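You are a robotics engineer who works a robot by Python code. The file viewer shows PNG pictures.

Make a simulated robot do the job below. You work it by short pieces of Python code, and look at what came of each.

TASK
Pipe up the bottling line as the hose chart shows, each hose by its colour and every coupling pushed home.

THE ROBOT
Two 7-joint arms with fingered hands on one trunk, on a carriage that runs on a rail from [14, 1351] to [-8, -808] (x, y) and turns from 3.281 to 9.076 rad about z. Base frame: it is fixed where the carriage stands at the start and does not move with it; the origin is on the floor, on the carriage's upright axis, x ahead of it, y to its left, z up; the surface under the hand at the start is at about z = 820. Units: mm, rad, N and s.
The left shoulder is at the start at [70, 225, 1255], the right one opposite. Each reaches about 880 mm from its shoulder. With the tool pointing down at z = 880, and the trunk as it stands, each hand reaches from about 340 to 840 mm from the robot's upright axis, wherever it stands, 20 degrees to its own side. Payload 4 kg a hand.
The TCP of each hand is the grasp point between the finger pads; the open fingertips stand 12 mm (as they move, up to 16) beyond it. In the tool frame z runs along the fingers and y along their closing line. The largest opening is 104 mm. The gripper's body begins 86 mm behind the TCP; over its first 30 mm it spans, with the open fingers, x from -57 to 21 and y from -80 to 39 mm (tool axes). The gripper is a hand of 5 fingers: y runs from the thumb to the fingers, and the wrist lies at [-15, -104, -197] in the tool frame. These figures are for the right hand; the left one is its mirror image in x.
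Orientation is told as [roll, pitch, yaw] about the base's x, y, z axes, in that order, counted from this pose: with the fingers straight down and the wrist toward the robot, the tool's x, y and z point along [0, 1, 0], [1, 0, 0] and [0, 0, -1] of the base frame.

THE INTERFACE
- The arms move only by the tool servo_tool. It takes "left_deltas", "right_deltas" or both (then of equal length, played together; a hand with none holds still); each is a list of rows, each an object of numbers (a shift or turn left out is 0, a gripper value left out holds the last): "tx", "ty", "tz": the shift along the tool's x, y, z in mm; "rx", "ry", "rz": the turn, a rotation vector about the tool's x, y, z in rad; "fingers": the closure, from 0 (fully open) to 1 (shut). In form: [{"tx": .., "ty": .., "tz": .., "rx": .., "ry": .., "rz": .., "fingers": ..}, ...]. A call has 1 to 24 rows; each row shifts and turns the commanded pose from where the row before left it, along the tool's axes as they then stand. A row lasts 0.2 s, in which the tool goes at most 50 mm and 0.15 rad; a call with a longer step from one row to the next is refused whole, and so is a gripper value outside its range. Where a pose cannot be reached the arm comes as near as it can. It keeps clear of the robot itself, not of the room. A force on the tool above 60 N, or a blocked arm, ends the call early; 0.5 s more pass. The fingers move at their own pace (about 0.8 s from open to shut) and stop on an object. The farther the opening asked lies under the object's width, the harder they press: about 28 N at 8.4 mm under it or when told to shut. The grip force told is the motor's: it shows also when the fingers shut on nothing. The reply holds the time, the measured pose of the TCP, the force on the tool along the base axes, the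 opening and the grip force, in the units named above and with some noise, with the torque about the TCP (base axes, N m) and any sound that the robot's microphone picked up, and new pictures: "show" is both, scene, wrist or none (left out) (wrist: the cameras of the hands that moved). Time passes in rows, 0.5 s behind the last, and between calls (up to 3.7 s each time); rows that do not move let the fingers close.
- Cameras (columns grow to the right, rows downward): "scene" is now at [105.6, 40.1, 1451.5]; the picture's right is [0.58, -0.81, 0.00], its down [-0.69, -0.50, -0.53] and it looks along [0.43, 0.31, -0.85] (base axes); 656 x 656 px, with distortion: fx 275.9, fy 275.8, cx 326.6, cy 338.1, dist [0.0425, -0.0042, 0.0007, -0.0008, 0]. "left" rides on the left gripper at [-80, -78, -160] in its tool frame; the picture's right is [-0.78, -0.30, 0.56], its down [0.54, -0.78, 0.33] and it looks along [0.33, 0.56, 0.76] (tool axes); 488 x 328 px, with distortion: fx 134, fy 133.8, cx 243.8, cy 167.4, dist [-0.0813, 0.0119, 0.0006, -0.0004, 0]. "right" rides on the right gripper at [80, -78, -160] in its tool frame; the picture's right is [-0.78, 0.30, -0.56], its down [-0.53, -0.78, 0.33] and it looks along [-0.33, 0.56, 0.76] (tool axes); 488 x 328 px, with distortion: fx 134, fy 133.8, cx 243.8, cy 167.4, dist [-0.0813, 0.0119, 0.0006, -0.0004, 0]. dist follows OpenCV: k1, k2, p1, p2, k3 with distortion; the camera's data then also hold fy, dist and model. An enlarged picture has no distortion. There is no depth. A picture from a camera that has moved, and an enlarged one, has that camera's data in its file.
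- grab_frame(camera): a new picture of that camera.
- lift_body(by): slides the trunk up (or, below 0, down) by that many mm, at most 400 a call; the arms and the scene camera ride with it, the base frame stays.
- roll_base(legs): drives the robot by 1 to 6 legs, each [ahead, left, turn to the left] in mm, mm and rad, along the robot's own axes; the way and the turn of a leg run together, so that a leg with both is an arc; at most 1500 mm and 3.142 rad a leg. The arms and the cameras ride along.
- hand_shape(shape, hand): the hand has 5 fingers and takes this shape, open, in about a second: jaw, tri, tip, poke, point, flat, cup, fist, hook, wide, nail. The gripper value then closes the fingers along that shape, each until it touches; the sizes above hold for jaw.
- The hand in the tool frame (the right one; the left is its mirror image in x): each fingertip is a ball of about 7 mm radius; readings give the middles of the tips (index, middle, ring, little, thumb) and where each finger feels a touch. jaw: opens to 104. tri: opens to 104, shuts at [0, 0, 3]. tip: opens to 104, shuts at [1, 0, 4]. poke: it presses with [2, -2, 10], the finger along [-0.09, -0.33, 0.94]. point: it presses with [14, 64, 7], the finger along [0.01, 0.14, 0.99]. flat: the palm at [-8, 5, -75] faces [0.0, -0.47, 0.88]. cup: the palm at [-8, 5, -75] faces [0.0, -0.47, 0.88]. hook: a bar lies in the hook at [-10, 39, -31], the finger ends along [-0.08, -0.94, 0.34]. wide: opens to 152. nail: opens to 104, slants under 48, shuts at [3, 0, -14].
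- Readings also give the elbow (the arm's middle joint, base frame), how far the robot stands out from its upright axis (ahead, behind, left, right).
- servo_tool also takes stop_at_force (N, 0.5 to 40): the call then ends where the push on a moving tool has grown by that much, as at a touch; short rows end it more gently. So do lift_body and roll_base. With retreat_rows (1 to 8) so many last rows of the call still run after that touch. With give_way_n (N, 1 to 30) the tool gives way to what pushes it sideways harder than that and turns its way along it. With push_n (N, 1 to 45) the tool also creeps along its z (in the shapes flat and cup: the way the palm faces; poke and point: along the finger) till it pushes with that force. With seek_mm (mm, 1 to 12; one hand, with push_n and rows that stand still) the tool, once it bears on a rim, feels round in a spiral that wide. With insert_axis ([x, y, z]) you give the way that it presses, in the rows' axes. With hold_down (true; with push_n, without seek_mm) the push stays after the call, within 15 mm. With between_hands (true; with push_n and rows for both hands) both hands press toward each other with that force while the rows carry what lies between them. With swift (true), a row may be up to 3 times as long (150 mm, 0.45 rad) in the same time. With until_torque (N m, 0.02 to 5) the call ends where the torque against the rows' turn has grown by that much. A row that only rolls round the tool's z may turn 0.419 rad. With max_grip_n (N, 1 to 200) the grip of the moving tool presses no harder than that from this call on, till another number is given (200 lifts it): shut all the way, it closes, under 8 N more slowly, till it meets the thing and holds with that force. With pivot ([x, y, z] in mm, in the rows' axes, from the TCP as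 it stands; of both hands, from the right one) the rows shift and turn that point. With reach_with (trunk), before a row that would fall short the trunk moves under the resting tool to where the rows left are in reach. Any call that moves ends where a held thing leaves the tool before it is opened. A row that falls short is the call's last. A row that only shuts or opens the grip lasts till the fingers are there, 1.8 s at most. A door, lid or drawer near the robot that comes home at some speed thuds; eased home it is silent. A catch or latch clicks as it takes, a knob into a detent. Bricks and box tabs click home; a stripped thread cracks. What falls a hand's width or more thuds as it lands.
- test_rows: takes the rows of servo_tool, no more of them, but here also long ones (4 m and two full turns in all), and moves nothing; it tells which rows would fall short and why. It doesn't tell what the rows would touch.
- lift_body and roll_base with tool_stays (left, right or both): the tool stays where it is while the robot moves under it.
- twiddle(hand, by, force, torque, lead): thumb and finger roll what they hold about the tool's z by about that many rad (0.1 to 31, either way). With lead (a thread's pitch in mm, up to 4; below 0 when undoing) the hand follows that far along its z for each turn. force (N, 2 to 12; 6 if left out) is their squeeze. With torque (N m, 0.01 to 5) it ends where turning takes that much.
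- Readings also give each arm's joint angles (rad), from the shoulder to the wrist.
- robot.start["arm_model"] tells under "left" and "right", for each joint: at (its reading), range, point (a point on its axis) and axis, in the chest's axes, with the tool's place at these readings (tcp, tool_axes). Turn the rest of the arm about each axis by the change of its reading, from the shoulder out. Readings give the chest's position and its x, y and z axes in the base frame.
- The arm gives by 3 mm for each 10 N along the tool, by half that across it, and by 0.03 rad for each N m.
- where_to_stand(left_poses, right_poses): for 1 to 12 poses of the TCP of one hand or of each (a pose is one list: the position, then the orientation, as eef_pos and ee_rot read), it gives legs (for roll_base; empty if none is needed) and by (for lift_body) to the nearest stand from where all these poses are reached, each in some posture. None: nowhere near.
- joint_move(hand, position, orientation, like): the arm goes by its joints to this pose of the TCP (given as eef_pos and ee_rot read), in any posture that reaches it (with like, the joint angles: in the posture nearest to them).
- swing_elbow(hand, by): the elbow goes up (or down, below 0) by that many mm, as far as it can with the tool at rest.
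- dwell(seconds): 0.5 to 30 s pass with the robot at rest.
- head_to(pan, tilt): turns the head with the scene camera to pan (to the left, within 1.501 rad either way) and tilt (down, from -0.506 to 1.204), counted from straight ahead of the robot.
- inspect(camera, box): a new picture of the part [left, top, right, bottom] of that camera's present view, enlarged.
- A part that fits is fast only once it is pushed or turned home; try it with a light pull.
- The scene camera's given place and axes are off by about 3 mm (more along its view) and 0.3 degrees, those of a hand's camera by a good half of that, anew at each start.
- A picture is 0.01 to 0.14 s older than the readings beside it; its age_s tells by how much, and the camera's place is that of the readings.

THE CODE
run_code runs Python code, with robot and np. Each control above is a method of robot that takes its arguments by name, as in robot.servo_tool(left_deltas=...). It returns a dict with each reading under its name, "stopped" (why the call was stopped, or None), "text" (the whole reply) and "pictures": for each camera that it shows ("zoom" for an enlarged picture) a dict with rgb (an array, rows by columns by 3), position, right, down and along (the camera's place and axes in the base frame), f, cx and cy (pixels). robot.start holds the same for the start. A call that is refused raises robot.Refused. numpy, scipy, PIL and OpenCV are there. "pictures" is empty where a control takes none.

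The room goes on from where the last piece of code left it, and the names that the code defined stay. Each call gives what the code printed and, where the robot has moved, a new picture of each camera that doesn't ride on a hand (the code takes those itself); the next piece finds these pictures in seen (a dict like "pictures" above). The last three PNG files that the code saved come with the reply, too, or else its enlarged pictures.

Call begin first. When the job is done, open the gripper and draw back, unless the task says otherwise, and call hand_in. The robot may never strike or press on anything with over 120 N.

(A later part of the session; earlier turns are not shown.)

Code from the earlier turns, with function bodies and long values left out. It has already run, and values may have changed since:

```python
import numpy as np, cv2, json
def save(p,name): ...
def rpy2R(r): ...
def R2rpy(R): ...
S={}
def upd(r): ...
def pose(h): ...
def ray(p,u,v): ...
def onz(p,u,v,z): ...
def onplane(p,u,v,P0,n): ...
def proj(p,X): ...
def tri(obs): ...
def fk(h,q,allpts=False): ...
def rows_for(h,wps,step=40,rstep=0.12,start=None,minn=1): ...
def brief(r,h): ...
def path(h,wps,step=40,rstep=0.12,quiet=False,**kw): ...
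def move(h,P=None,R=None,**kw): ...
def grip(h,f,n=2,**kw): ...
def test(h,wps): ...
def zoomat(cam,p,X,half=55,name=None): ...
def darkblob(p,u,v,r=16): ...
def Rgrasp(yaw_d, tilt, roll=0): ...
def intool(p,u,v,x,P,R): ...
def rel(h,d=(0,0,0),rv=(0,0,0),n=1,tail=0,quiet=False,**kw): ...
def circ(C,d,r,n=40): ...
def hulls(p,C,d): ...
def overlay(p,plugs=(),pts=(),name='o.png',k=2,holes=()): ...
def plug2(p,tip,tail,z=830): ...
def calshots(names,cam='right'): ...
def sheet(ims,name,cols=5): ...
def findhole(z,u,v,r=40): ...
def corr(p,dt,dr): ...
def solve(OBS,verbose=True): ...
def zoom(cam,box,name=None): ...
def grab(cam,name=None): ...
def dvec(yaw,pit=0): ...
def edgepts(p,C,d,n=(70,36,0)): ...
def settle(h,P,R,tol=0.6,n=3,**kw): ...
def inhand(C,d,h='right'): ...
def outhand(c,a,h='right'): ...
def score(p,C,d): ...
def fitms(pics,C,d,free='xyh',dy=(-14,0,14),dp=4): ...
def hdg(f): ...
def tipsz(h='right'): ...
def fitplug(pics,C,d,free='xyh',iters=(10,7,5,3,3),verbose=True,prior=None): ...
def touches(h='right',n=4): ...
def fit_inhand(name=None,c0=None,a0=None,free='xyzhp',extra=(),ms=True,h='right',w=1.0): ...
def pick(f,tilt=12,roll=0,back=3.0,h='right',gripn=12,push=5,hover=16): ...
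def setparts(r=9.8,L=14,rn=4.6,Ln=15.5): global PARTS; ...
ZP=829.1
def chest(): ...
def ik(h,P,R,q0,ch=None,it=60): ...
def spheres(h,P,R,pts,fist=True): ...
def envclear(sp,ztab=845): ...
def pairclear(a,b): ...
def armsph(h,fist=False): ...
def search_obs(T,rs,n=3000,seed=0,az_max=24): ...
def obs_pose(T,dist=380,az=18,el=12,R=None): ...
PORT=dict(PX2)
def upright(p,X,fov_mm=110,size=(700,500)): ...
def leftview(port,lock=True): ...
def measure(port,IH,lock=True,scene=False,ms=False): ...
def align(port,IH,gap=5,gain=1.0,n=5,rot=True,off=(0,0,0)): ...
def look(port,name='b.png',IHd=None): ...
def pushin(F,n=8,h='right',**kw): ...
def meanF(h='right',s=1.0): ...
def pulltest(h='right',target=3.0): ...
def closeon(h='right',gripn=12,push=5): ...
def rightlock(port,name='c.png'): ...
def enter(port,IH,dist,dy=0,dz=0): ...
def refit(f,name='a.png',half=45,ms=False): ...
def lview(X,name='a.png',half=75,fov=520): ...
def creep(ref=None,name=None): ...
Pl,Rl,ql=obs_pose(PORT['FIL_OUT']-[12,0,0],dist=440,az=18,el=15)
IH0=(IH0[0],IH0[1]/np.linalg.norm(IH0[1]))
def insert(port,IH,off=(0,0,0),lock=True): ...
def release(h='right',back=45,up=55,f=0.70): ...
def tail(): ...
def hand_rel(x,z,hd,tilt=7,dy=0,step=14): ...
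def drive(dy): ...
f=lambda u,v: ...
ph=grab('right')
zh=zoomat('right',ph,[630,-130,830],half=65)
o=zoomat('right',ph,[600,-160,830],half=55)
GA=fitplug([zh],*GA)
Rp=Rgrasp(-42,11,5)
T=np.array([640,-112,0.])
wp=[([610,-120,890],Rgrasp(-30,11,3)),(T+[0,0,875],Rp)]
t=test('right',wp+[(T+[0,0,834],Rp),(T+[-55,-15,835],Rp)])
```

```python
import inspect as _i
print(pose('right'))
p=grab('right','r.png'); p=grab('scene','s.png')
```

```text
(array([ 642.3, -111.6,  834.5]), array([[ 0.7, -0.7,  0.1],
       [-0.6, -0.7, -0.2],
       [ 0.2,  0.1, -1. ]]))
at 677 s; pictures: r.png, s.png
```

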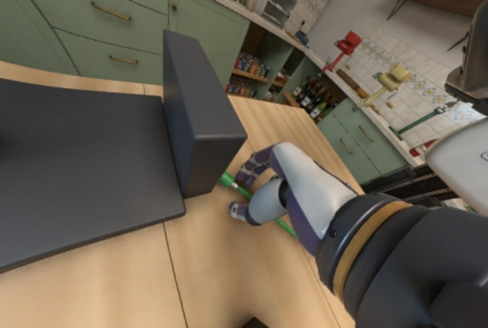

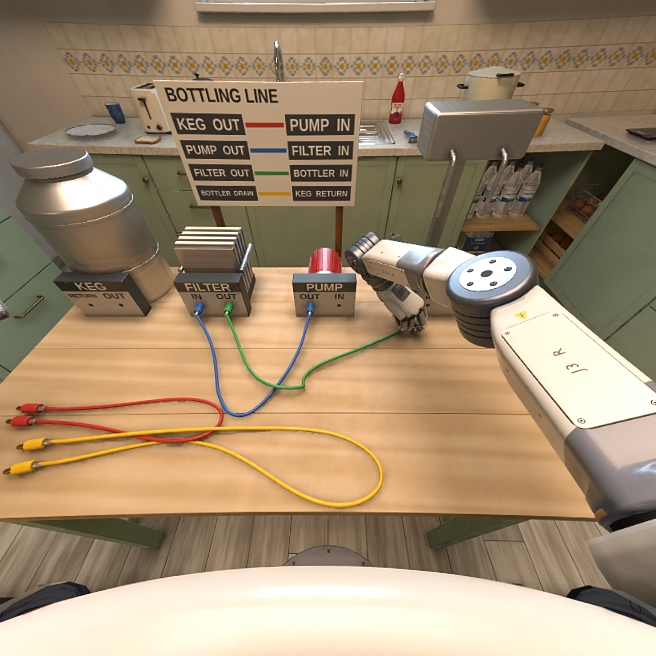

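```python
rel('right',(0,0,0.8),quiet=True)
r=rel('right',(-55,-15,0),n=11,tail=1,stop_at_force=6)
tipsz('right'); print(S['right_touch'])
ph=grab('right'); zh=zoomat('right',ph,pose('right')[0],half=50); save(zh['rgb'],'a.png')
ps=grab('scene'); zs=zoomat('scene',ps,pose('right')[0],half=70); save(zs['rgb'],'b.png')
```

```text
right pos [ 587.2 -128.5  836. ] rpy [0.193, -0.085, -2.306] F [-0.8, -0.4, -0.1] w 30.8 g 0.1 stop: None
tips tool [[9.3, 23.1, 3.6], [-9.1, 21.8, 4.6], [-0.4, -24.0, 2.9]] z [836.2 831.6 831.1]
[None, None, None, None, [-5.5, -25.5, 12.3]]
at 680 s; pictures: scene, a.png, b.png
```

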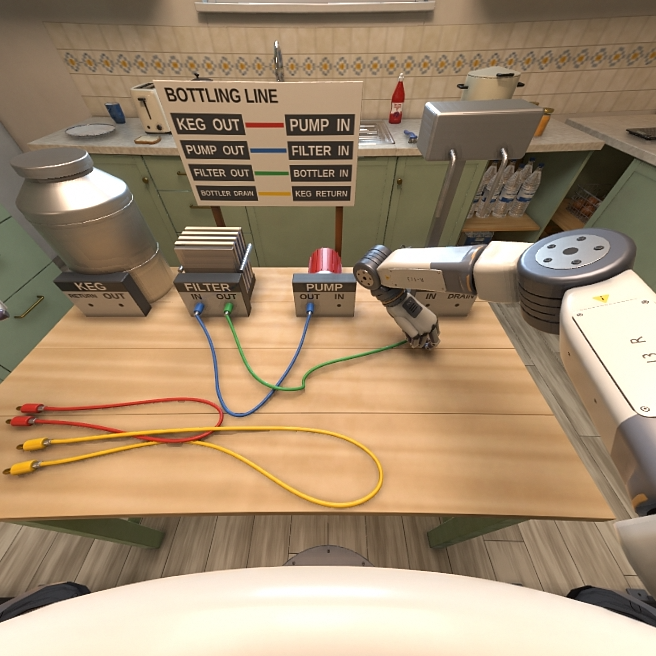

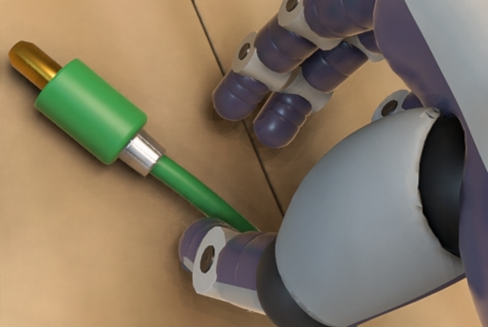

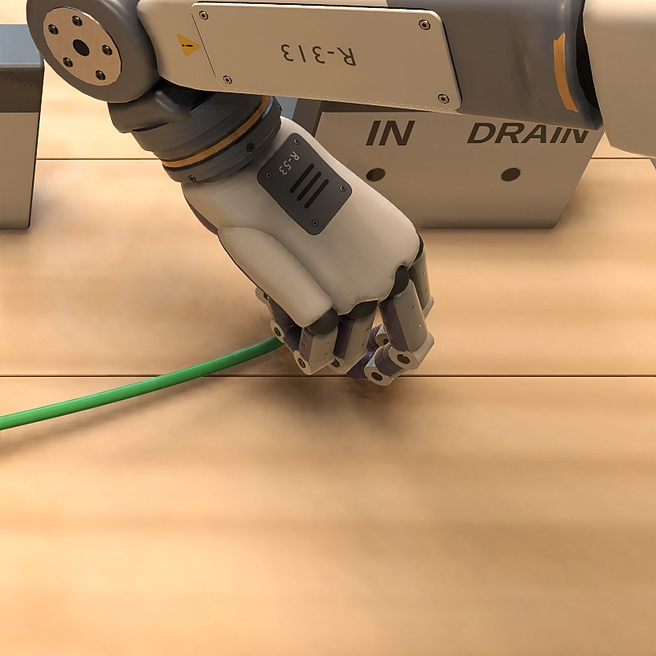

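```python
f=plug2(zh,(14,46),(153,168),ZP); print(f,hdg(f))
f=fitplug([zh],*f); print(f,hdg(f)); overlay(zh,[f],name='a.png',k=1.5)
rel('right',(3,3,0),n=1,quiet=True)
rel('right',(0,0,24),n=4,tail=1)
gA=refit(f,'b.png',half=55,ms=True); print(gA,hdg(gA))
```

```text
plug [ 624.7 -156.6  829.1] heading -59.5 len 54.7
(array([ 624.7, -156.6,  829.1]), array([ 0.5, -0.9,  0. ])) -59.538418115820065
fit [ 624.  -156.7  829.1] yaw -57.7 pitch 0.0 med res 0.46 n 80
(array([ 624. , -156.7,  829.1]), array([ 0.5, -0.8,  0. ])) -57.711446504096976
right pos [ 589.9 -124.1  859.8] rpy [0.191, -0.085, -2.306] F [0.1, 0.4, 0.4] w 30.8 g 0.0 stop: None
score 19.8 fit [ 624.6 -157.2  829.1] yaw -59.0 pitch 0.0 med res 0.47 n 79
(array([ 624.6, -157.2,  829.1]), array([ 0.5, -0.9,  0. ])) -59.02904843066362
at 682 s; pictures: scene, a.png, b.png
```

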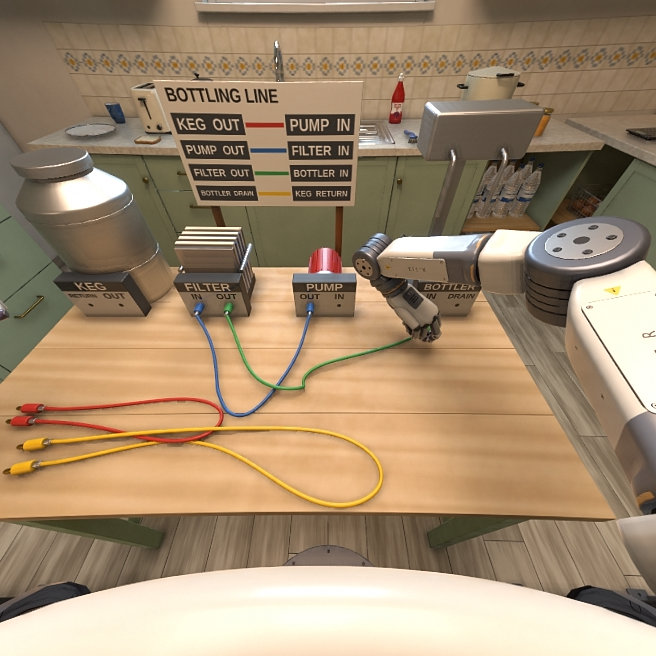

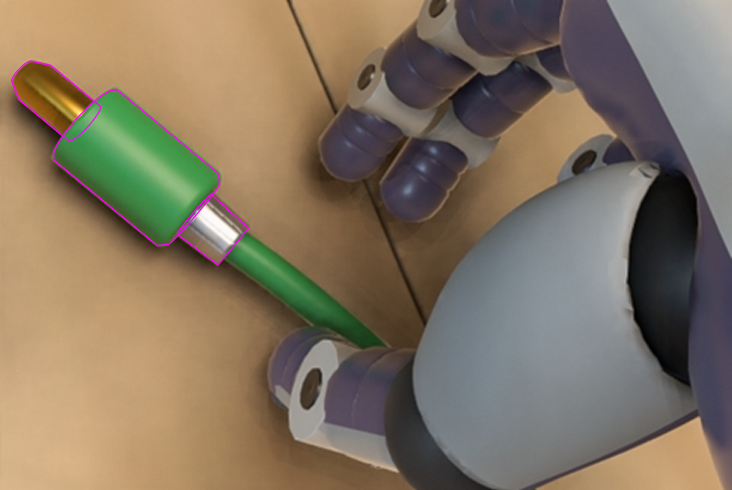

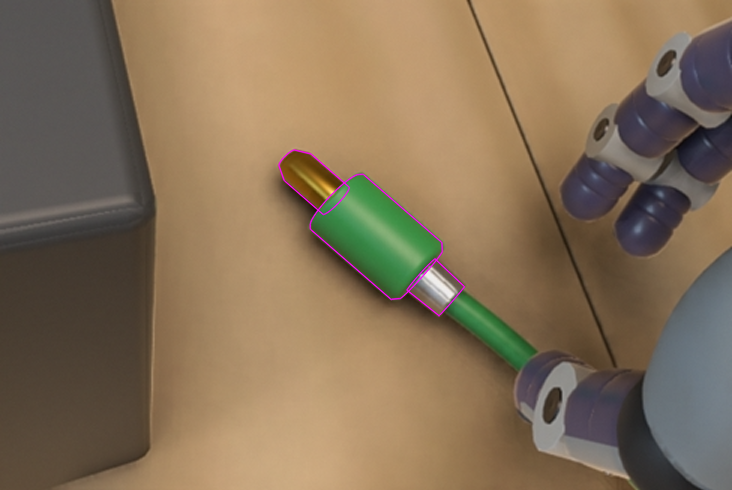

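```python
Rp=Rgrasp(hdg(gA),11,0); Pp=np.array([*gA[0][:2],833])-2*dvec(hdg(gA))
r=test('right',[(Pp+[0,0,25],Rp),(Pp,Rp),(np.array([600,-160,850.]),Rgrasp(-40,11,0)),(np.array([590,-166.7,869.]),Rgrasp(-5,11,0)),(np.array([664,-166.7,869.]),Rgrasp(-5,11,0))])
```

```text
every row is in reach
right fingertips at the last pose, as now bent (base frame): [[672.0, -190.0, 867.0], [655.0, -187.0, 863.0], [630.0, -156.0, 918.0], [618.0, -154.0, 923.0], [667.0, -142.0, 866.0]]
at 682 s; pictures: scene
```

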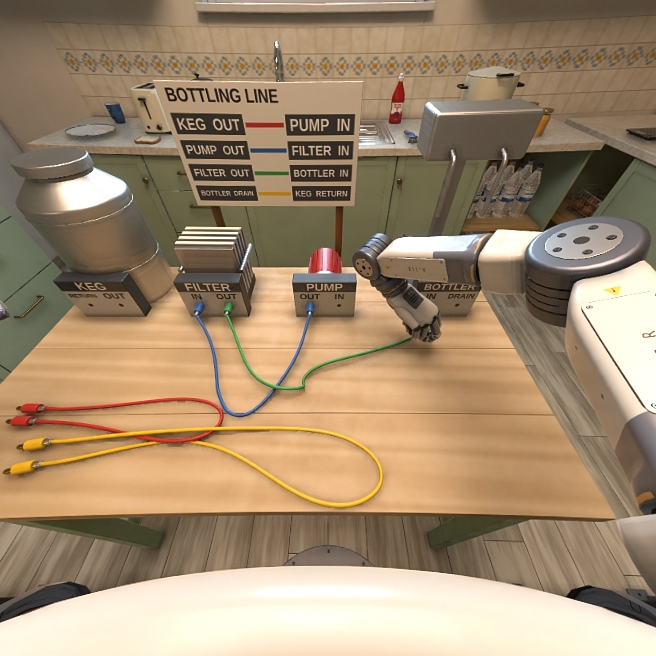

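```python
Pl,Rl,ql=obs_pose(PORT['BOT_IN']-[12,0,0],dist=410,az=19,el=9)
r=test('left',[(Pl+[0,0,60],Rl),(Pl,Rl)])
# right arm clearance in the later poses
q=np.array(S['right_joint angles'])
qL,ptsL=ik('left',Pl,Rl,ql); spL=spheres('left',Pl,Rl,ptsL)
for P,R in [(Pp+[0,0,18],Rp),(Pp,Rp),(np.array([600,-160,850.]),Rgrasp(-40,11,0)),(np.array([590,-166.7,869.]),Rgrasp(-5,11,0)),(np.array([664,-166.7,869.]),Rgrasp(-5,11,0))]:
    q,pts=ik('right',P,R,q); sp=spheres('right',P,R,pts)
    cam=P+R@np.array([84,-85,-169.])
    print(np.round(q,2),'pair %.0f'%pairclear(sp,spL),'cam',cam,'nozzle',np.linalg.norm(cam-[763,-155,1059])-26)
```

```text
obs [ 555.1   39.5 1008.7] cam [535.4 216.1 928.1] q [1.35, 0.67, -1.65, 1.65, 0.07, 0.63, -0.38] env 51 pair 25 img [0.72, 0.02]
every row is in reach
left fingertips at the last pose, as now bent (base frame): [[529.0, 90.0, 1002.0], [529.0, 91.0, 1017.0], [528.0, 97.0, 1033.0], [525.0, 100.0, 1045.0], [532.0, 45.0, 988.0]]
[ 1.6  0.2 -2.   0.7 -1.4  1.9 -0. ] pair 91 cam [ 722.3 -154.8 1032.9] nozzle 22.320800333184955
[ 1.5  0.2 -2.   0.7 -1.4  1.9 -0. ] pair 88 cam [ 722.3 -154.8 1014.9] nozzle 33.98060985622993
[ 1.6  0.3 -2.1  1.2 -1.6  1.8 -0.1] pair 54 cam [ 693.1 -127.2 1031.9] nozzle 53.963800618191044
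[ 1.8  0.5 -2.2  1.6 -1.8  1.6 -0.4] pair 37 cam [ 647.4  -86.4 1050.9] nozzle 108.64155684198633
[ 1.7  0.4 -2.1  1.2 -1.8  1.6 -0.6] pair 64 cam [ 721.4  -86.4 1050.9] nozzle 54.61988056731721
at 682 s; pictures: scene
```

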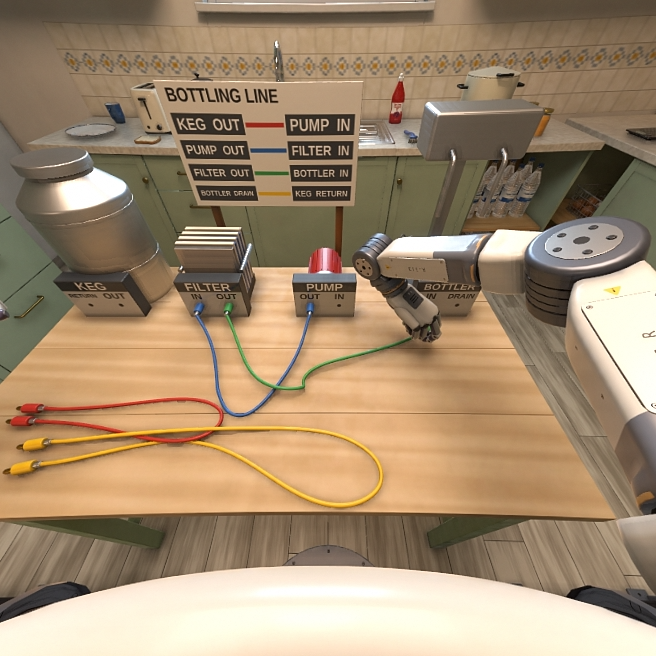

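```python
r=move('left',Pl+[0,130,50],Rl,step=45,stop_at_force=None) if False else move('left',Pl+[0,130,50],Rl,step=45)
rel('right',(0,0,-6),n=1,quiet=True)
r=pick(gA,tilt=11,back=1.5,hover=11)
gA2=refit(gA,'a.png',half=40); inhand(*gA2)
```

```text
left pos [ 555.7  171.2 1059.3] rpy [1.603, 0.052, -2.551] F [-0.2, 0.6, 0.2] w 0.0 g 0.1 stop: None
xy error [ 0.6 -1.1]
right pos [ 623.5 -154.2  833.6] rpy [0.192, 0.003, -2.604] F [0.9, -0.1, 1.2] w 31.2 g 0.1 stop: stopped in row 8 (right hand): the force on the tool changed by as much as was asked; the commanded pose now lies on the row's line, as far along as the tool got
    right_touch: [-, [-13.8, 20.7, 12.2], -, -, -]
right pos [ 624.7 -154.4  834.9] rpy [0.194, 0.001, -2.606] F [0.6, -0.5, 5.6] w 31.5 g 0.0 stop: None
    right_touch: [-, [-13.0, 21.3, 12.0], -, -, -]
tips tool [[9.3, 23.1, 3.6], [-8.8, 23.3, 3.9], [-0.4, -24.0, 2.9]] z [833.1 829.4 832. ]
in hand [1.2 1.5 6.1] tilt 11.1 skew -0.3
fit [ 624.5 -158.3  829.1] yaw -59.1 pitch 0.0 med res 0.04 n 23
in hand [2.  2.2 6.3] tilt 11.1 skew -0.2
at 692 s; pictures: scene, a.png
```

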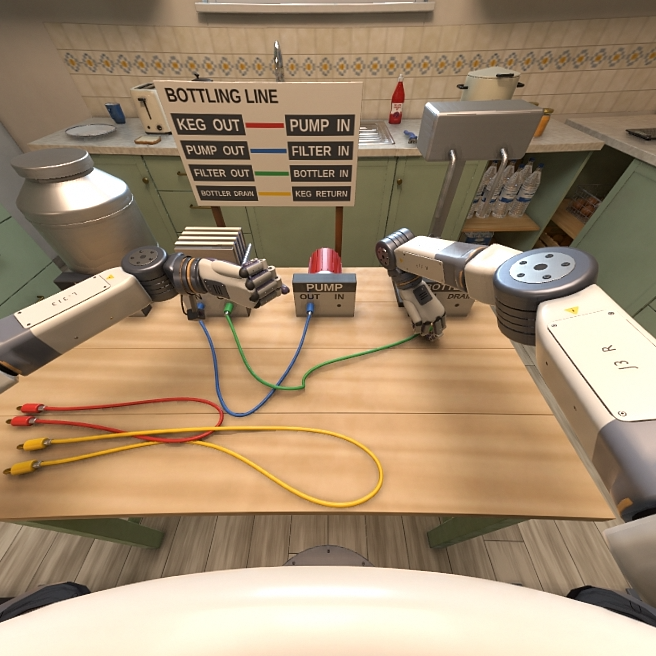

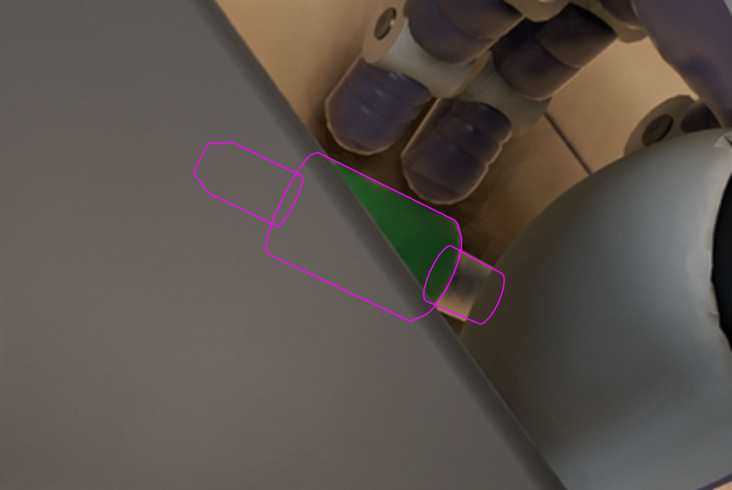

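```python
closeon(gripn=12)
r=path('right',[(pose('right')[0]+[0,0,5],Rp),(np.array([595,-163,842.]),Rgrasp(-35,11,0))],step=10,rstep=0.08)
REF=zoom('right',[195,150,290,214],'a.png')
r=path('right',[(np.array([585,-166.7,845.]),Rgrasp(-5,11,0))],step=10,rstep=0.08)
creep()
IH,z=fit_inhand('b.png',c0=IH0[0],a0=IH0[1])
```

```text
right pos [ 624.5 -154.6  834.7] rpy [0.194, -0.002, -2.604] F [0.8, -1.0, 5.4] w 31.5 g 0.1 stop: None
    right_touch: [-, [-13.1, 21.0, 11.0], -, -, -]
tips tool [[9.3, 23.1, 3.6], [-9.2, 21.3, 3.7], [-0.4, -24.0, 2.9]] z [833.  829.3 831.7]
right pos [ 624.  -155.7  833.8] rpy [0.194, 0.0, -2.604] F [-1.2, -1.3, 5.2] w 13.6 g 11.6 stop: None
    right_touch: [[8.2, 8.1, 3.8], [-10.6, 10.9, 6.0], -, -, [0.1, -9.9, 3.3]]
tips tool [[8.3, 12.4, 4.0], [-8.6, 13.2, 2.8], [-0.9, -15.3, 2.5]] z [831.5 829.4 831.2]
right pos [ 595.1 -161.3  838.1] rpy [0.193, 0.002, -2.18] F [-0.1, 0.9, 0.0] w 13.5 g 11.7 stop: None
    right_touch: [[8.9, 7.8, 4.8], [-9.2, 9.1, 2.9], -, -, [-0.4, -9.8, 2.9]]
right pos [ 585.3 -167.8  844.5] rpy [0.196, 0.001, -1.659] F [0.0, -0.1, -0.2] w 13.4 g 12.1 stop: None
    right_touch: [[9.2, 7.8, 5.0], [-8.6, 9.4, 3.6], -, -, [0.8, -10.3, 3.1]]
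nipple shift px [-1.1 -5.9] grip 12.1 w 13.4
contacts [[9.1, 8.6, 6.4], [-9.1, 8.4, 2.8], [0.6, -10.2, 3.6]] tips [[9.2, 13.3, 4.8], [-9.0, 13.8, 3.8], [0.6, -14.8, 3.0]]
fit [ 588.2 -167.3  833.8] yaw -2.6 pitch 1.1 med res 0.47 n 66
in hand [ 1.  -1.  11.3] tilt 10.2 skew -2.5
at 701 s; pictures: scene, a.png, b.png
```

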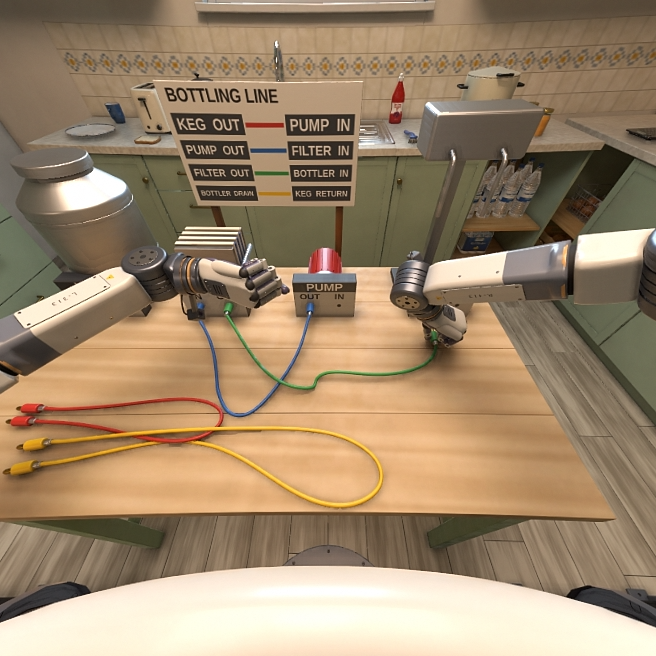

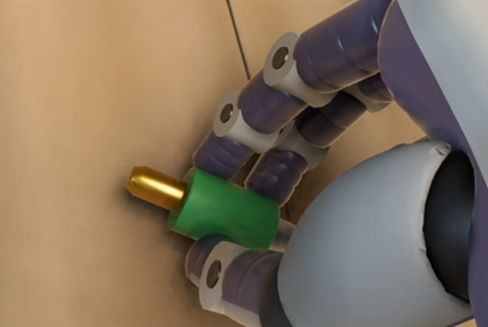

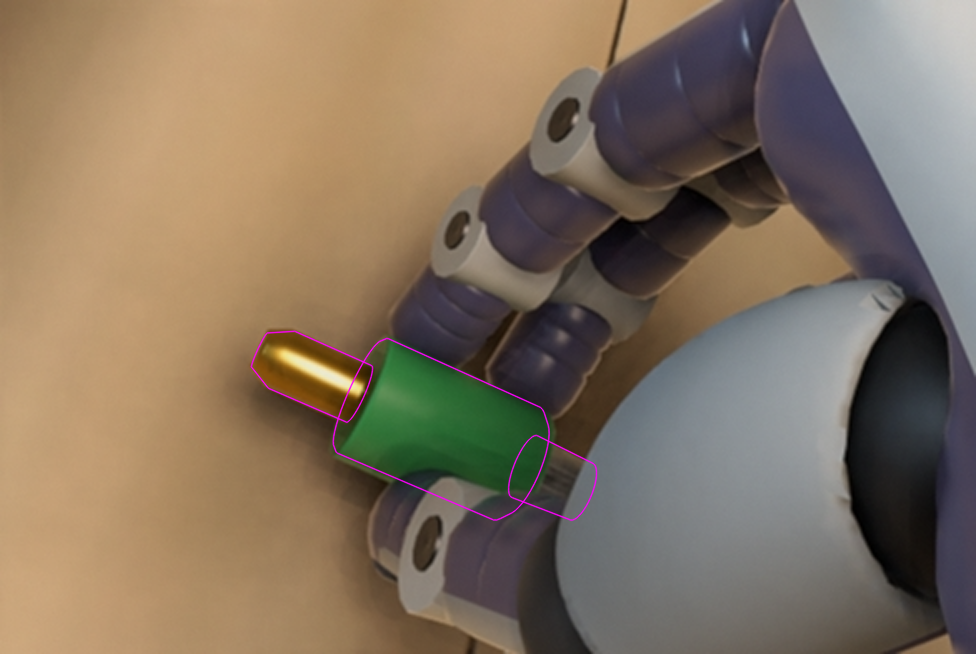

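```python
REF=zoom('right',[195,150,290,214])
move('right',np.array([590,-166.7,869.]),Rgrasp(-3,11,0),step=10)
creep()
X=rightlock('BOT_IN','c.png')
move('right',np.array([632,-166.7,869.]),Rgrasp(-3,11,0),step=14)
move('left',Pl,Rl,step=40)
creep()
IH=measure('BOT_IN',IH0,ms=True)
print(PORT['BOT_IN'])
```

```text
right pos [ 586.2 -168.1  854. ] rpy [0.185, 0.0, -1.64] F [0.3, 0.5, -0.7] w 0.1 g 11.2 stop: stopped in row 3 (right hand): the held thing left the tool; the commanded pose is now the measured one
nipple shift px [50.9 39. ] grip 11.2 w 0.1
hole by right cam - model [-0.1  1.1  0. ]
right pos [ 632.3 -165.8  869.7] rpy [0.195, 0.003, -1.628] F [0.7, 0.2, 0.2] w 0.1 g 12.2 stop: None
left pos [ 558.    40.  1010.1] rpy [1.603, 0.052, -2.549] F [0.1, -0.1, 0.0] w 0.0 g 0.1 stop: None
nipple shift px [62.9 69. ] grip 11.9 w 0.1
left lock shift [-0.3 -0.2  0.5]
touch None
touch None
touch None
touch None
contacts None tips [[9.0, 2.6, 4.5], [-9.9, 4.2, 3.2], [-1.7, -2.2, 2.4]]
fit [ 633.1 -167.9  867.5] yaw -23.0 pitch 7.6 med res 0.72 n 84
in hand [0.5 1.8 2.4] tilt 3.1 skew 19.5
tip - port [-18.8 -12.7   7.5] yaw -23.0 pitch 7.6
[ 679.2 -166.8  863.9]
at 711 s; pictures: scene, c.png, a.png, b.png
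```

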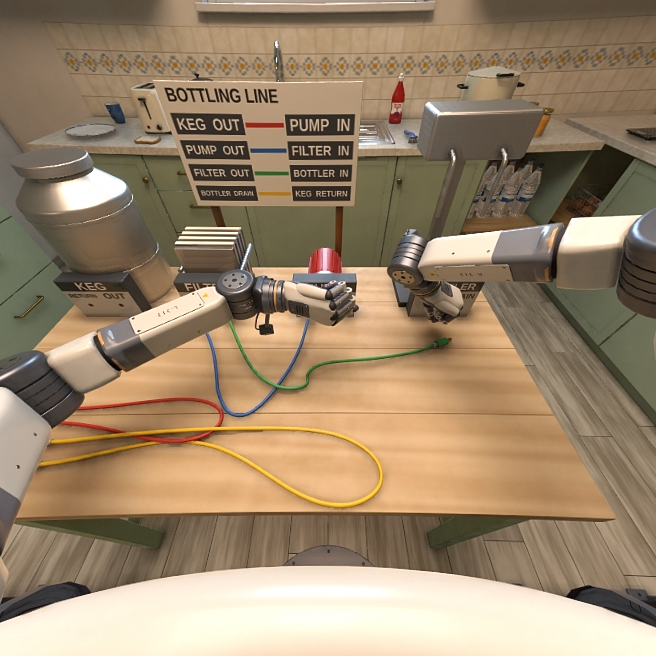

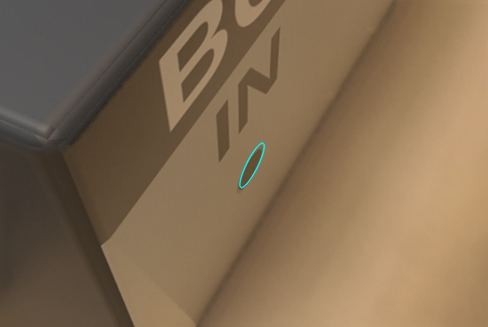

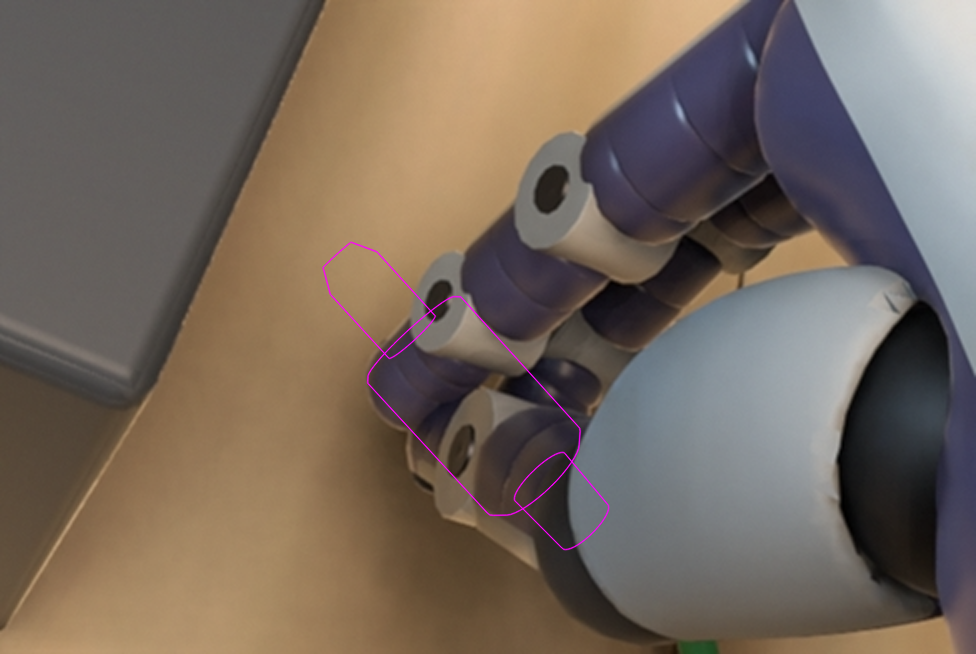

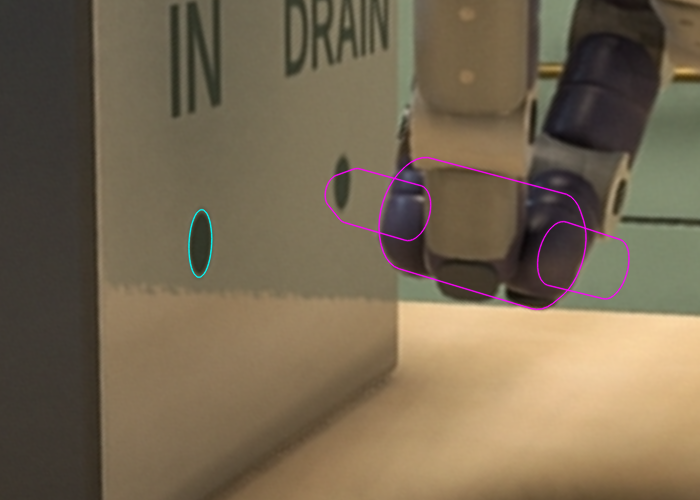

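```python
print(S.get('heard'))
move('left',Pl+[0,90,30],Rl,step=45,quiet=True)
grip('right',0.3,n=1,max_grip_n=200); grip('right',0.70,n=1)
ps=grab('scene'); X=onz(ps,441,344,ZP); print(X)
zs=zoomat('scene',ps,X,half=30); save(zs['rgb'],'a.png')
move('right',np.array([X[0]-20,X[1]+15,875.]),Rgrasp(-20,11,0),step=20)
ph=grab('right'); zh=zoomat('right',ph,X,half=50); save(zh['rgb'],'b.png')
```

```text
thud
right pos [ 632.2 -166.   869.7] rpy [0.195, 0.001, -1.628] F [-0.2, 0.0, -0.3] w 73.0 g 0.1 stop: None
right pos [ 632.2 -166.1  869.7] rpy [0.195, 0.001, -1.628] F [-0.5, -0.3, 0.5] w 30.9 g 0.0 stop: None
[ 574.5 -183.2  829.1]
right pos [ 554.  -169.5  874. ] rpy [0.196, 0.002, -1.919] F [0.1, -0.7, 0.6] w 31.4 g 0.1 stop: None
at 716 s; pictures: scene, a.png, b.png
```

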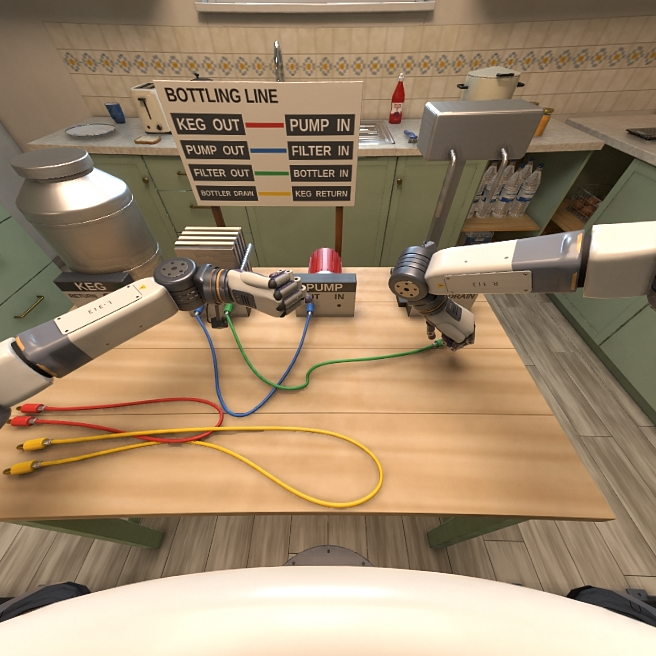

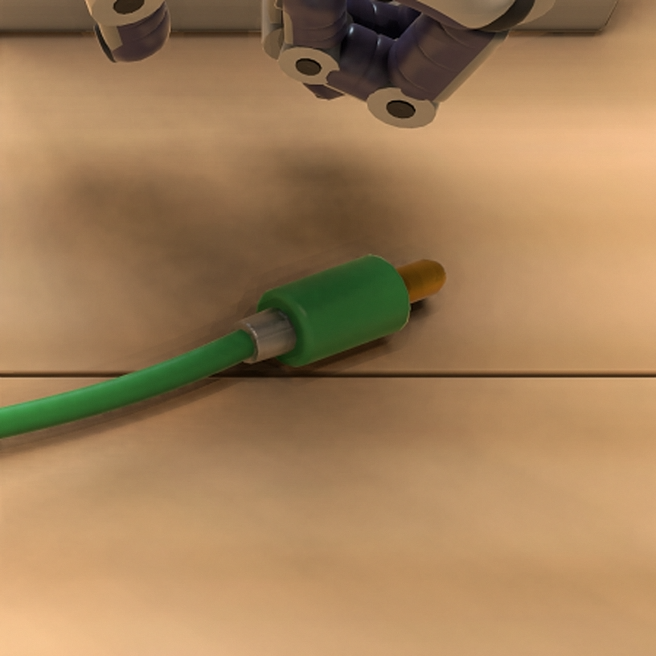

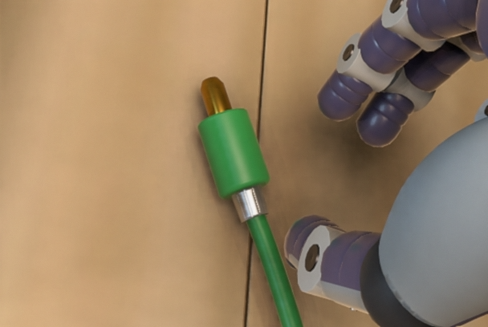

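```python
f=plug2(zh,(211,77),(253,220),ZP); gA=fitplug([zh],*f); overlay(zh,[gA],name='b.png',k=1.5)
save(cv2.resize(REF['rgb'],None,fx=2,fy=2,interpolation=cv2.INTER_CUBIC),'a.png')
ps=grab('scene'); zs=zoomat('scene',ps,np.array([520,60,825.]),half=130); save(zs['rgb'],'c.png')
```

```text
plug [ 580.7 -185.5  829.1] heading -69.9 len 55.4
fit [ 580.6 -185.3  829.1] yaw -68.0 pitch 0.0 med res 0.46 n 76
at 716 s; pictures: b.png, a.png, c.png
```

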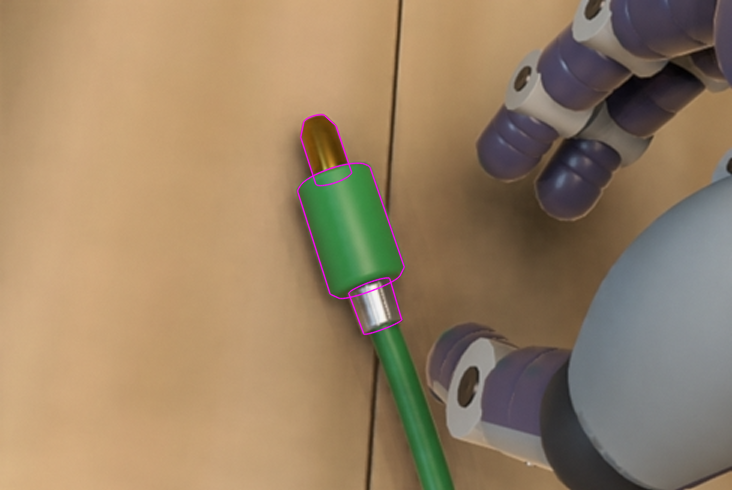

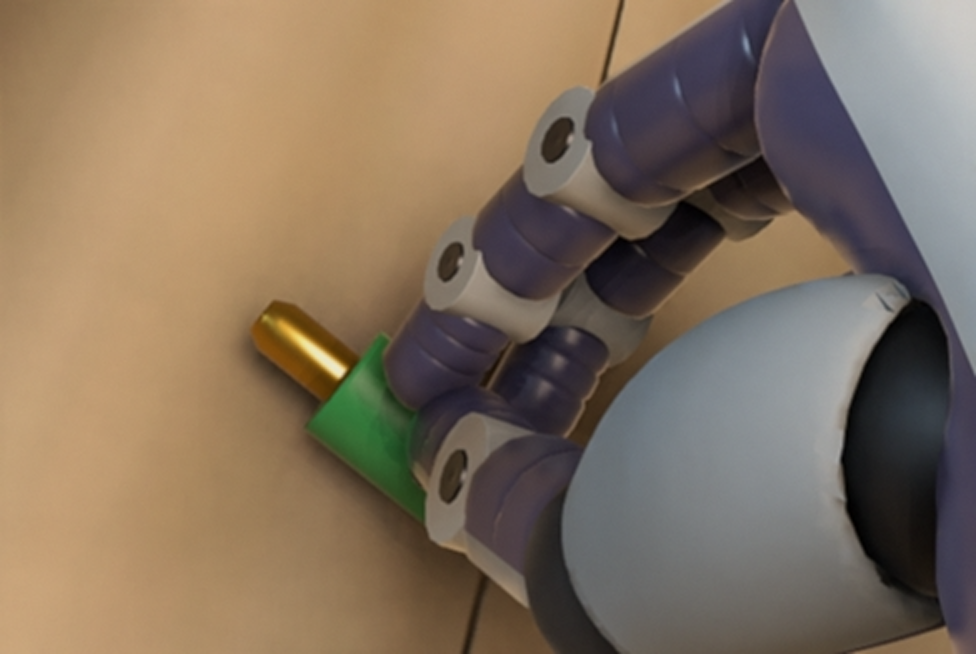

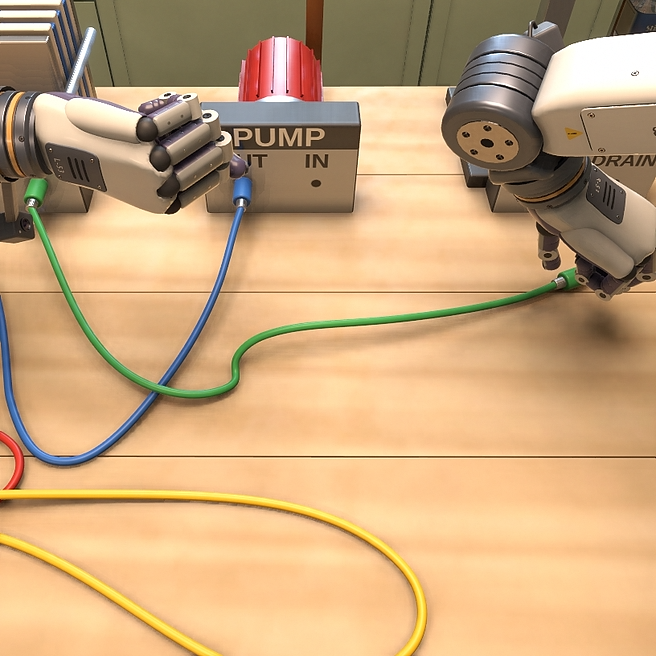

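```python
TILT,ROLL=8.5,3.0
Rp=Rgrasp(hdg(gA),TILT,ROLL); Pp=np.array([*gA[0][:2],833])-2*dvec(hdg(gA))
wps=[(Pp+[0,0,22],Rp),(Pp,Rp),(np.array([605,-176,855.]),Rgrasp(-35,TILT,ROLL)),(np.array([632,-166.7,869.]),Rgrasp(-3,TILT,ROLL)),(np.array([664,-166.7,869.]),Rgrasp(-3,TILT,ROLL))]
r=test('right',wps)
q=np.array(S['right_joint angles'])
for P,R in wps:
    q,pts=ik('right',P,R,q)
    if q is None: print('no ik'); q=np.array(S['right_joint angles']); continue
    sp=spheres('right',P,R,pts); cam=P+R@np.array([84,-85,-169.])
    print(np.round(q,2),'pair %.0f'%pairclear(sp,spL),'cam',cam,'nozzle',np.linalg.norm(cam-[763,-155,1059])-26)
if 'every row' in r['text']:
    r=pick(gA,tilt=TILT,roll=ROLL,back=2.0,hover=14,push=8)
    move('left',Pl,Rl,step=40)
    gA2=refit(gA,'a.png',half=40); inhand(*gA2)
```

```text
every row is in reach
right fingertips at the last pose, as now bent (base frame): [[672.0, -188.0, 868.0], [655.0, -187.0, 866.0], [633.0, -154.0, 920.0], [621.0, -152.0, 925.0], [666.0, -143.0, 865.0]]
[ 1.6  0.3 -2.   0.9 -1.3  1.9  0.1] pair 122 cam [ 689.  -201.9 1029.9] nozzle 66.33012362765358
[ 1.5  0.3 -2.   0.9 -1.3  1.9  0.1] pair 119 cam [ 689.  -201.9 1007.9] nozzle 75.44353204949356
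[ 1.6  0.3 -2.1  1.1 -1.6  1.8 -0.2] pair 68 cam [ 706.7 -132.1 1029.9] nozzle 41.430467575342064
[ 1.8  0.4 -2.2  1.4 -1.8  1.6 -0.5] pair 43 cam [ 695.   -75.6 1043.9] nozzle 79.66786908226915
[ 1.7  0.3 -2.2  1.2 -1.8  1.6 -0.6] pair 60 cam [ 727.   -75.6 1043.9] nozzle 62.51349975071315
xy error [-0.9  0.3]
right pos [ 580.7 -184.1  833.2] rpy [0.151, -0.053, -2.762] F [-0.5, -0.4, 0.8] w 29.5 g 0.1 stop: stopped in row 9 (right hand): the force on the tool changed by as much as was asked; the commanded pose now lies on the row's line, as far along as the tool got
    right_touch: [-, -, -, -, [-5.4, -24.5, 11.7]]
right pos [ 581.2 -182.7  831.8] rpy [0.149, -0.047, -2.763] F [0.3, 0.2, 5.5] w 29.0 g 0.1 stop: None
    right_touch: [-, [-13.0, 15.8, 9.1], -, -, [-5.4, -17.9, 9.9]]
tips tool [[8.7, 19.4, 3.3], [-8.9, 17.2, 2.6], [0.7, -17.4, 0.8]] z [830.7 828.7 830.3]
in hand [1.7 1.4 3.1] tilt 8.5 skew -0.3
left pos [ 556.4   39.2 1010.7] rpy [1.597, 0.048, -2.547] F [0.1, -0.5, -1.0] w 0.0 g 0.2 stop: None
fit [ 583.  -184.6  829.1] yaw -75.7 pitch 0.0 med res 0.83 n 45
in hand [ 0.4 -2.2  5.2] tilt 8.9 skew 7.4
at 727 s; pictures: scene, a.png
```

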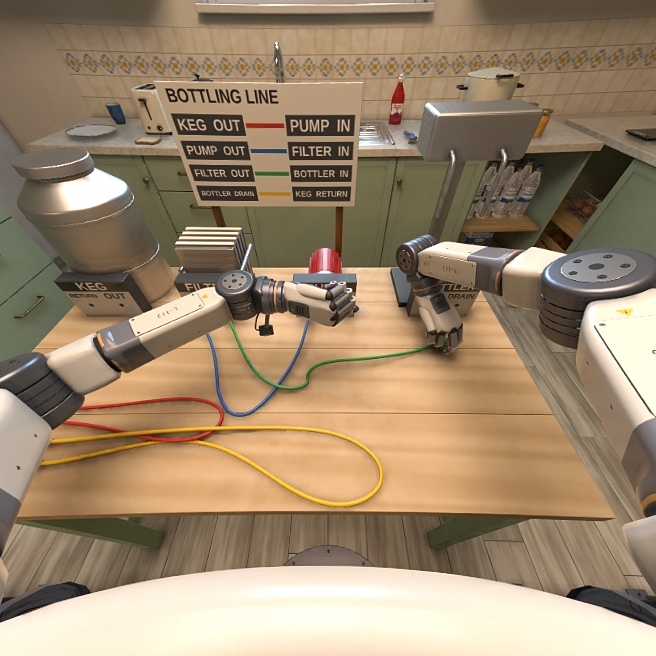

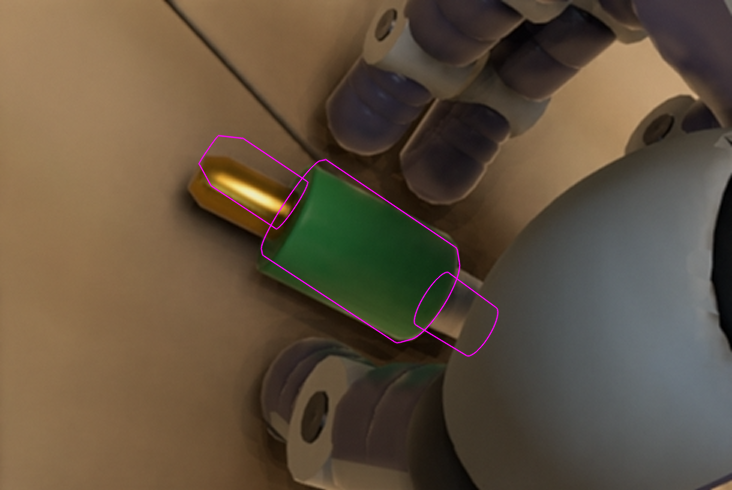

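```python
def held(): return S['right_gripper_width']>11.0 and S['right_gripper_force']>3
def go_insert(port,wps,gripn=16,push=8,IHp=None,step=20,rstep=0.145):
    global REF
    closeon(gripn=gripn,push=push)
    if not held(): print('no grip'); return None,False
    REF=zoom('right',[195,150,290,214])
    r=path('right',wps,step=step,rstep=rstep); tipsz('right')
    if r['stopped'] or not held(): print('lost'); return None,False
    creep()
    IH=measure(port,IHp if IHp is not None else IH0,ms=True)
    C,d=outhand(*IH)
    if abs(hdg((C,d)))>12 or abs(d[2])>0.2: print('odd pose'); return IH,False
    return insert(port,IH)
IHp=(np.array([1.5,-1.0,4.0]),np.array([np.cos(np.radians(TILT)),-0.02,np.sin(np.radians(TILT))]))
IH,ok=go_insert('BOT_IN',[(pose('right')[0]+[1,0,7],Rp),(np.array([632,-166.3,867.]),Rgrasp(-3,TILT,ROLL))],IHp=IHp)
print(ok)
```

```text
right pos [ 578.9 -183.3  834.4] rpy [0.15, -0.046, -2.763] F [-1.0, 0.1, 7.1] w 33.7 g 0.1 stop: None
    right_touch: [-, -, -, -, [-4.5, -27.2, 11.2]]
tips tool [[7.8, 23.4, 4.2], [-8.4, 23.2, 3.8], [0.0, -24.6, 2.4]] z [832.5 830.5 830.9]
right pos [ 581.5 -183.   834.2] rpy [0.15, -0.045, -2.763] F [3.2, 2.1, 10.3] w 8.6 g 16.1 stop: None
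    right_touch: [[8.5, 2.4, 3.5], [-8.2, 2.8, 3.5], -, -, [-3.3, -21.1, 8.8]]
tips tool [[9.3, 8.0, 3.9], [-7.8, 8.9, 3.7], [-0.1, -20.2, 4.3]] z [832.1 829.8 829. ]
no grip
False
at 730 s; pictures: scene
```

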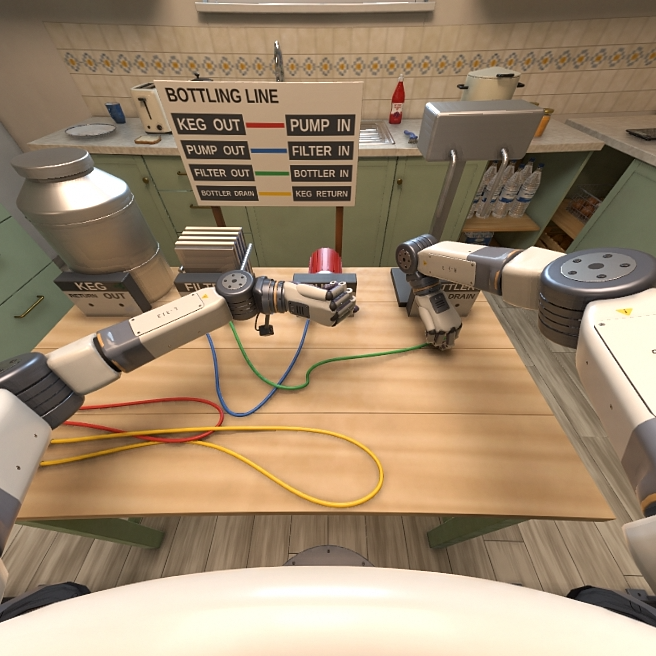

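```python
z0=zoom('right',[195,150,290,214],'c.png'); tipsz('right')
rel('right',(0,0,5),n=1); tipsz('right')
def go_on(port,wps,IHp=None,step=20,rstep=0.145):
    global REF
    if not held(): print('no grip'); return None,False
    REF=zoom('right',[195,150,290,214])
    r=path('right',wps,step=step,rstep=rstep); tipsz('right')
    if r['stopped'] or not held(): print('lost'); return None,False
    creep()
    IH=measure(port,IHp if IHp is not None else IH0,ms=True)
    C,d=outhand(*IH)
    if abs(hdg((C,d)))>12 or abs(d[2])>0.2: print('odd pose'); return IH,False
    return insert(port,IH)
IH,ok=go_on('BOT_IN',[(np.array([632,-166.3,868.]),Rgrasp(-3,TILT,ROLL))],IHp=IHp)
print(ok)
```

```text
tips tool [[9.3, 8.0, 3.9], [-7.8, 8.9, 3.7], [-0.1, -20.2, 4.3]] z [832.1 829.8 829. ]
right pos [ 581.5 -183.5  835.1] rpy [0.152, -0.054, -2.763] F [0.8, 0.0, -0.7] w 7.4 g 11.3 stop: None
    right_touch: [[8.8, 4.1, 4.5], [-7.3, 3.4, 4.6], -, -, [-0.1, -14.6, 3.8]]
tips tool [[9.6, 9.2, 3.5], [-7.8, 8.9, 3.7], [0.8, -20.6, 3.5]] z [833.6 830.7 830.7]
no grip
False
at 731 s; pictures: scene, c.png
```

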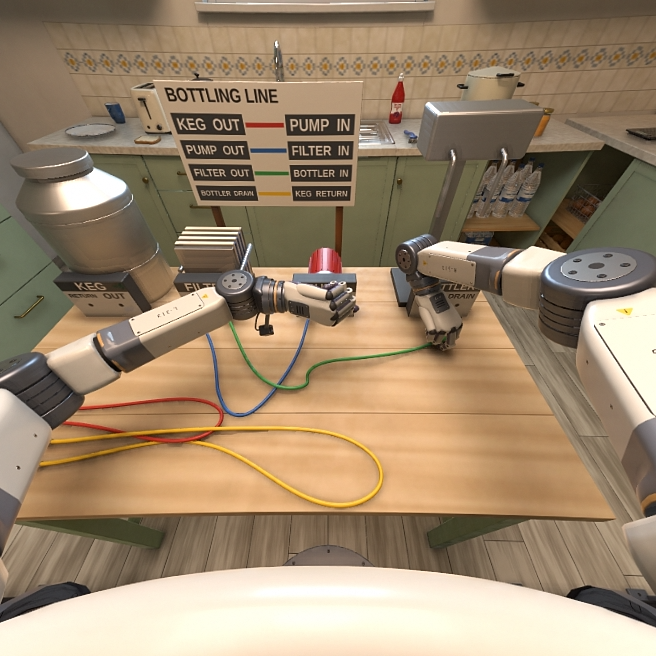

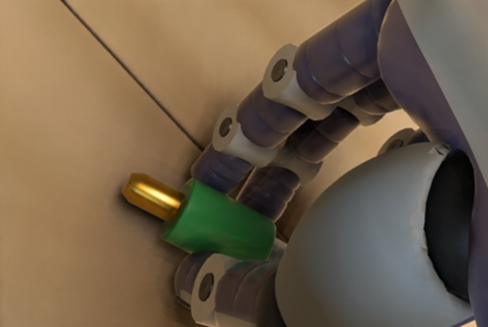

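```python
def gap():
    T=np.array(S['right_fingertips']); return (T[0,1]+T[1,1])/2-T[4,1]
def held(): return 24.5<gap()<34 and S['right_gripper_force']>3
upd(robot.servo_tool(right_deltas=[{}])); print(gap(),S['right_gripper_force'])
IHp=(np.array([1.5,-5.5,4.0]),np.array([np.cos(np.radians(TILT)),0.0,np.sin(np.radians(TILT))]))
IH,ok=go_on('BOT_IN',[(pose('right')[0]+[0,0,5],Rp),(np.array([632,-171.5,868.]),Rgrasp(-3,TILT,ROLL))],IHp=IHp)
print(ok)
```

```text
27.650000000000002 10.8
right pos [ 630.4 -172.1  866.5] rpy [0.147, -0.054, -1.616] F [-0.5, 0.8, 0.4] w 7.7 g 11.7 stop: None
    right_touch: [[8.9, 4.7, 4.4], [-8.2, 4.4, 3.9], -, -, [1.4, -14.3, 4.5]]
tips tool [[8.3, 10.2, 4.1], [-7.8, 8.9, 3.7], [1.3, -18.6, 3.4]] z [864.2 862.2 862.3]
nipple shift px [ 1.2 -5.7] grip 11.7 w 7.7
left lock shift [-2.8 -0.9 -0.7]
contacts [[9.2, 4.8, 3.7], [-8.2, 4.0, 4.0], [0.1, -14.4, 4.1]] tips [[8.6, 9.9, 4.2], [-8.3, 8.6, 3.9], [0.9, -18.8, 3.5]]
fit [ 634.4 -164.3  861.9] yaw -4.8 pitch -2.0 med res 0.46 n 124
in hand [ 2.7 -8.   4.7] tilt 10.7 skew 1.9
tip - port [-14.9  -0.   -3.1] yaw -4.8 pitch -2.0
pred tip-port [-8.2  0.5  1.1] yaw -0.7 pitch -0.1
left lock shift [-2.8 -0.9 -1. ]
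contacts [[9.0, 4.8, 3.4], [-6.9, 4.2, 4.1], [-0.0, -14.9, 4.2]] tips [[9.3, 9.0, 4.7], [-7.8, 7.7, 4.4], [0.7, -20.0, 4.0]]
fit [ 640.6 -167.8  863.7] yaw 4.2 pitch 5.9 med res 0.78 n 122
in hand [ 1.9 -6.3  6.1] tilt 4.4 skew -2.7
tip - port [-8.9  1.2  2.8] yaw 4.2 pitch 5.9
too far off
False
at 745 s; pictures: scene, a.png, b.png
```

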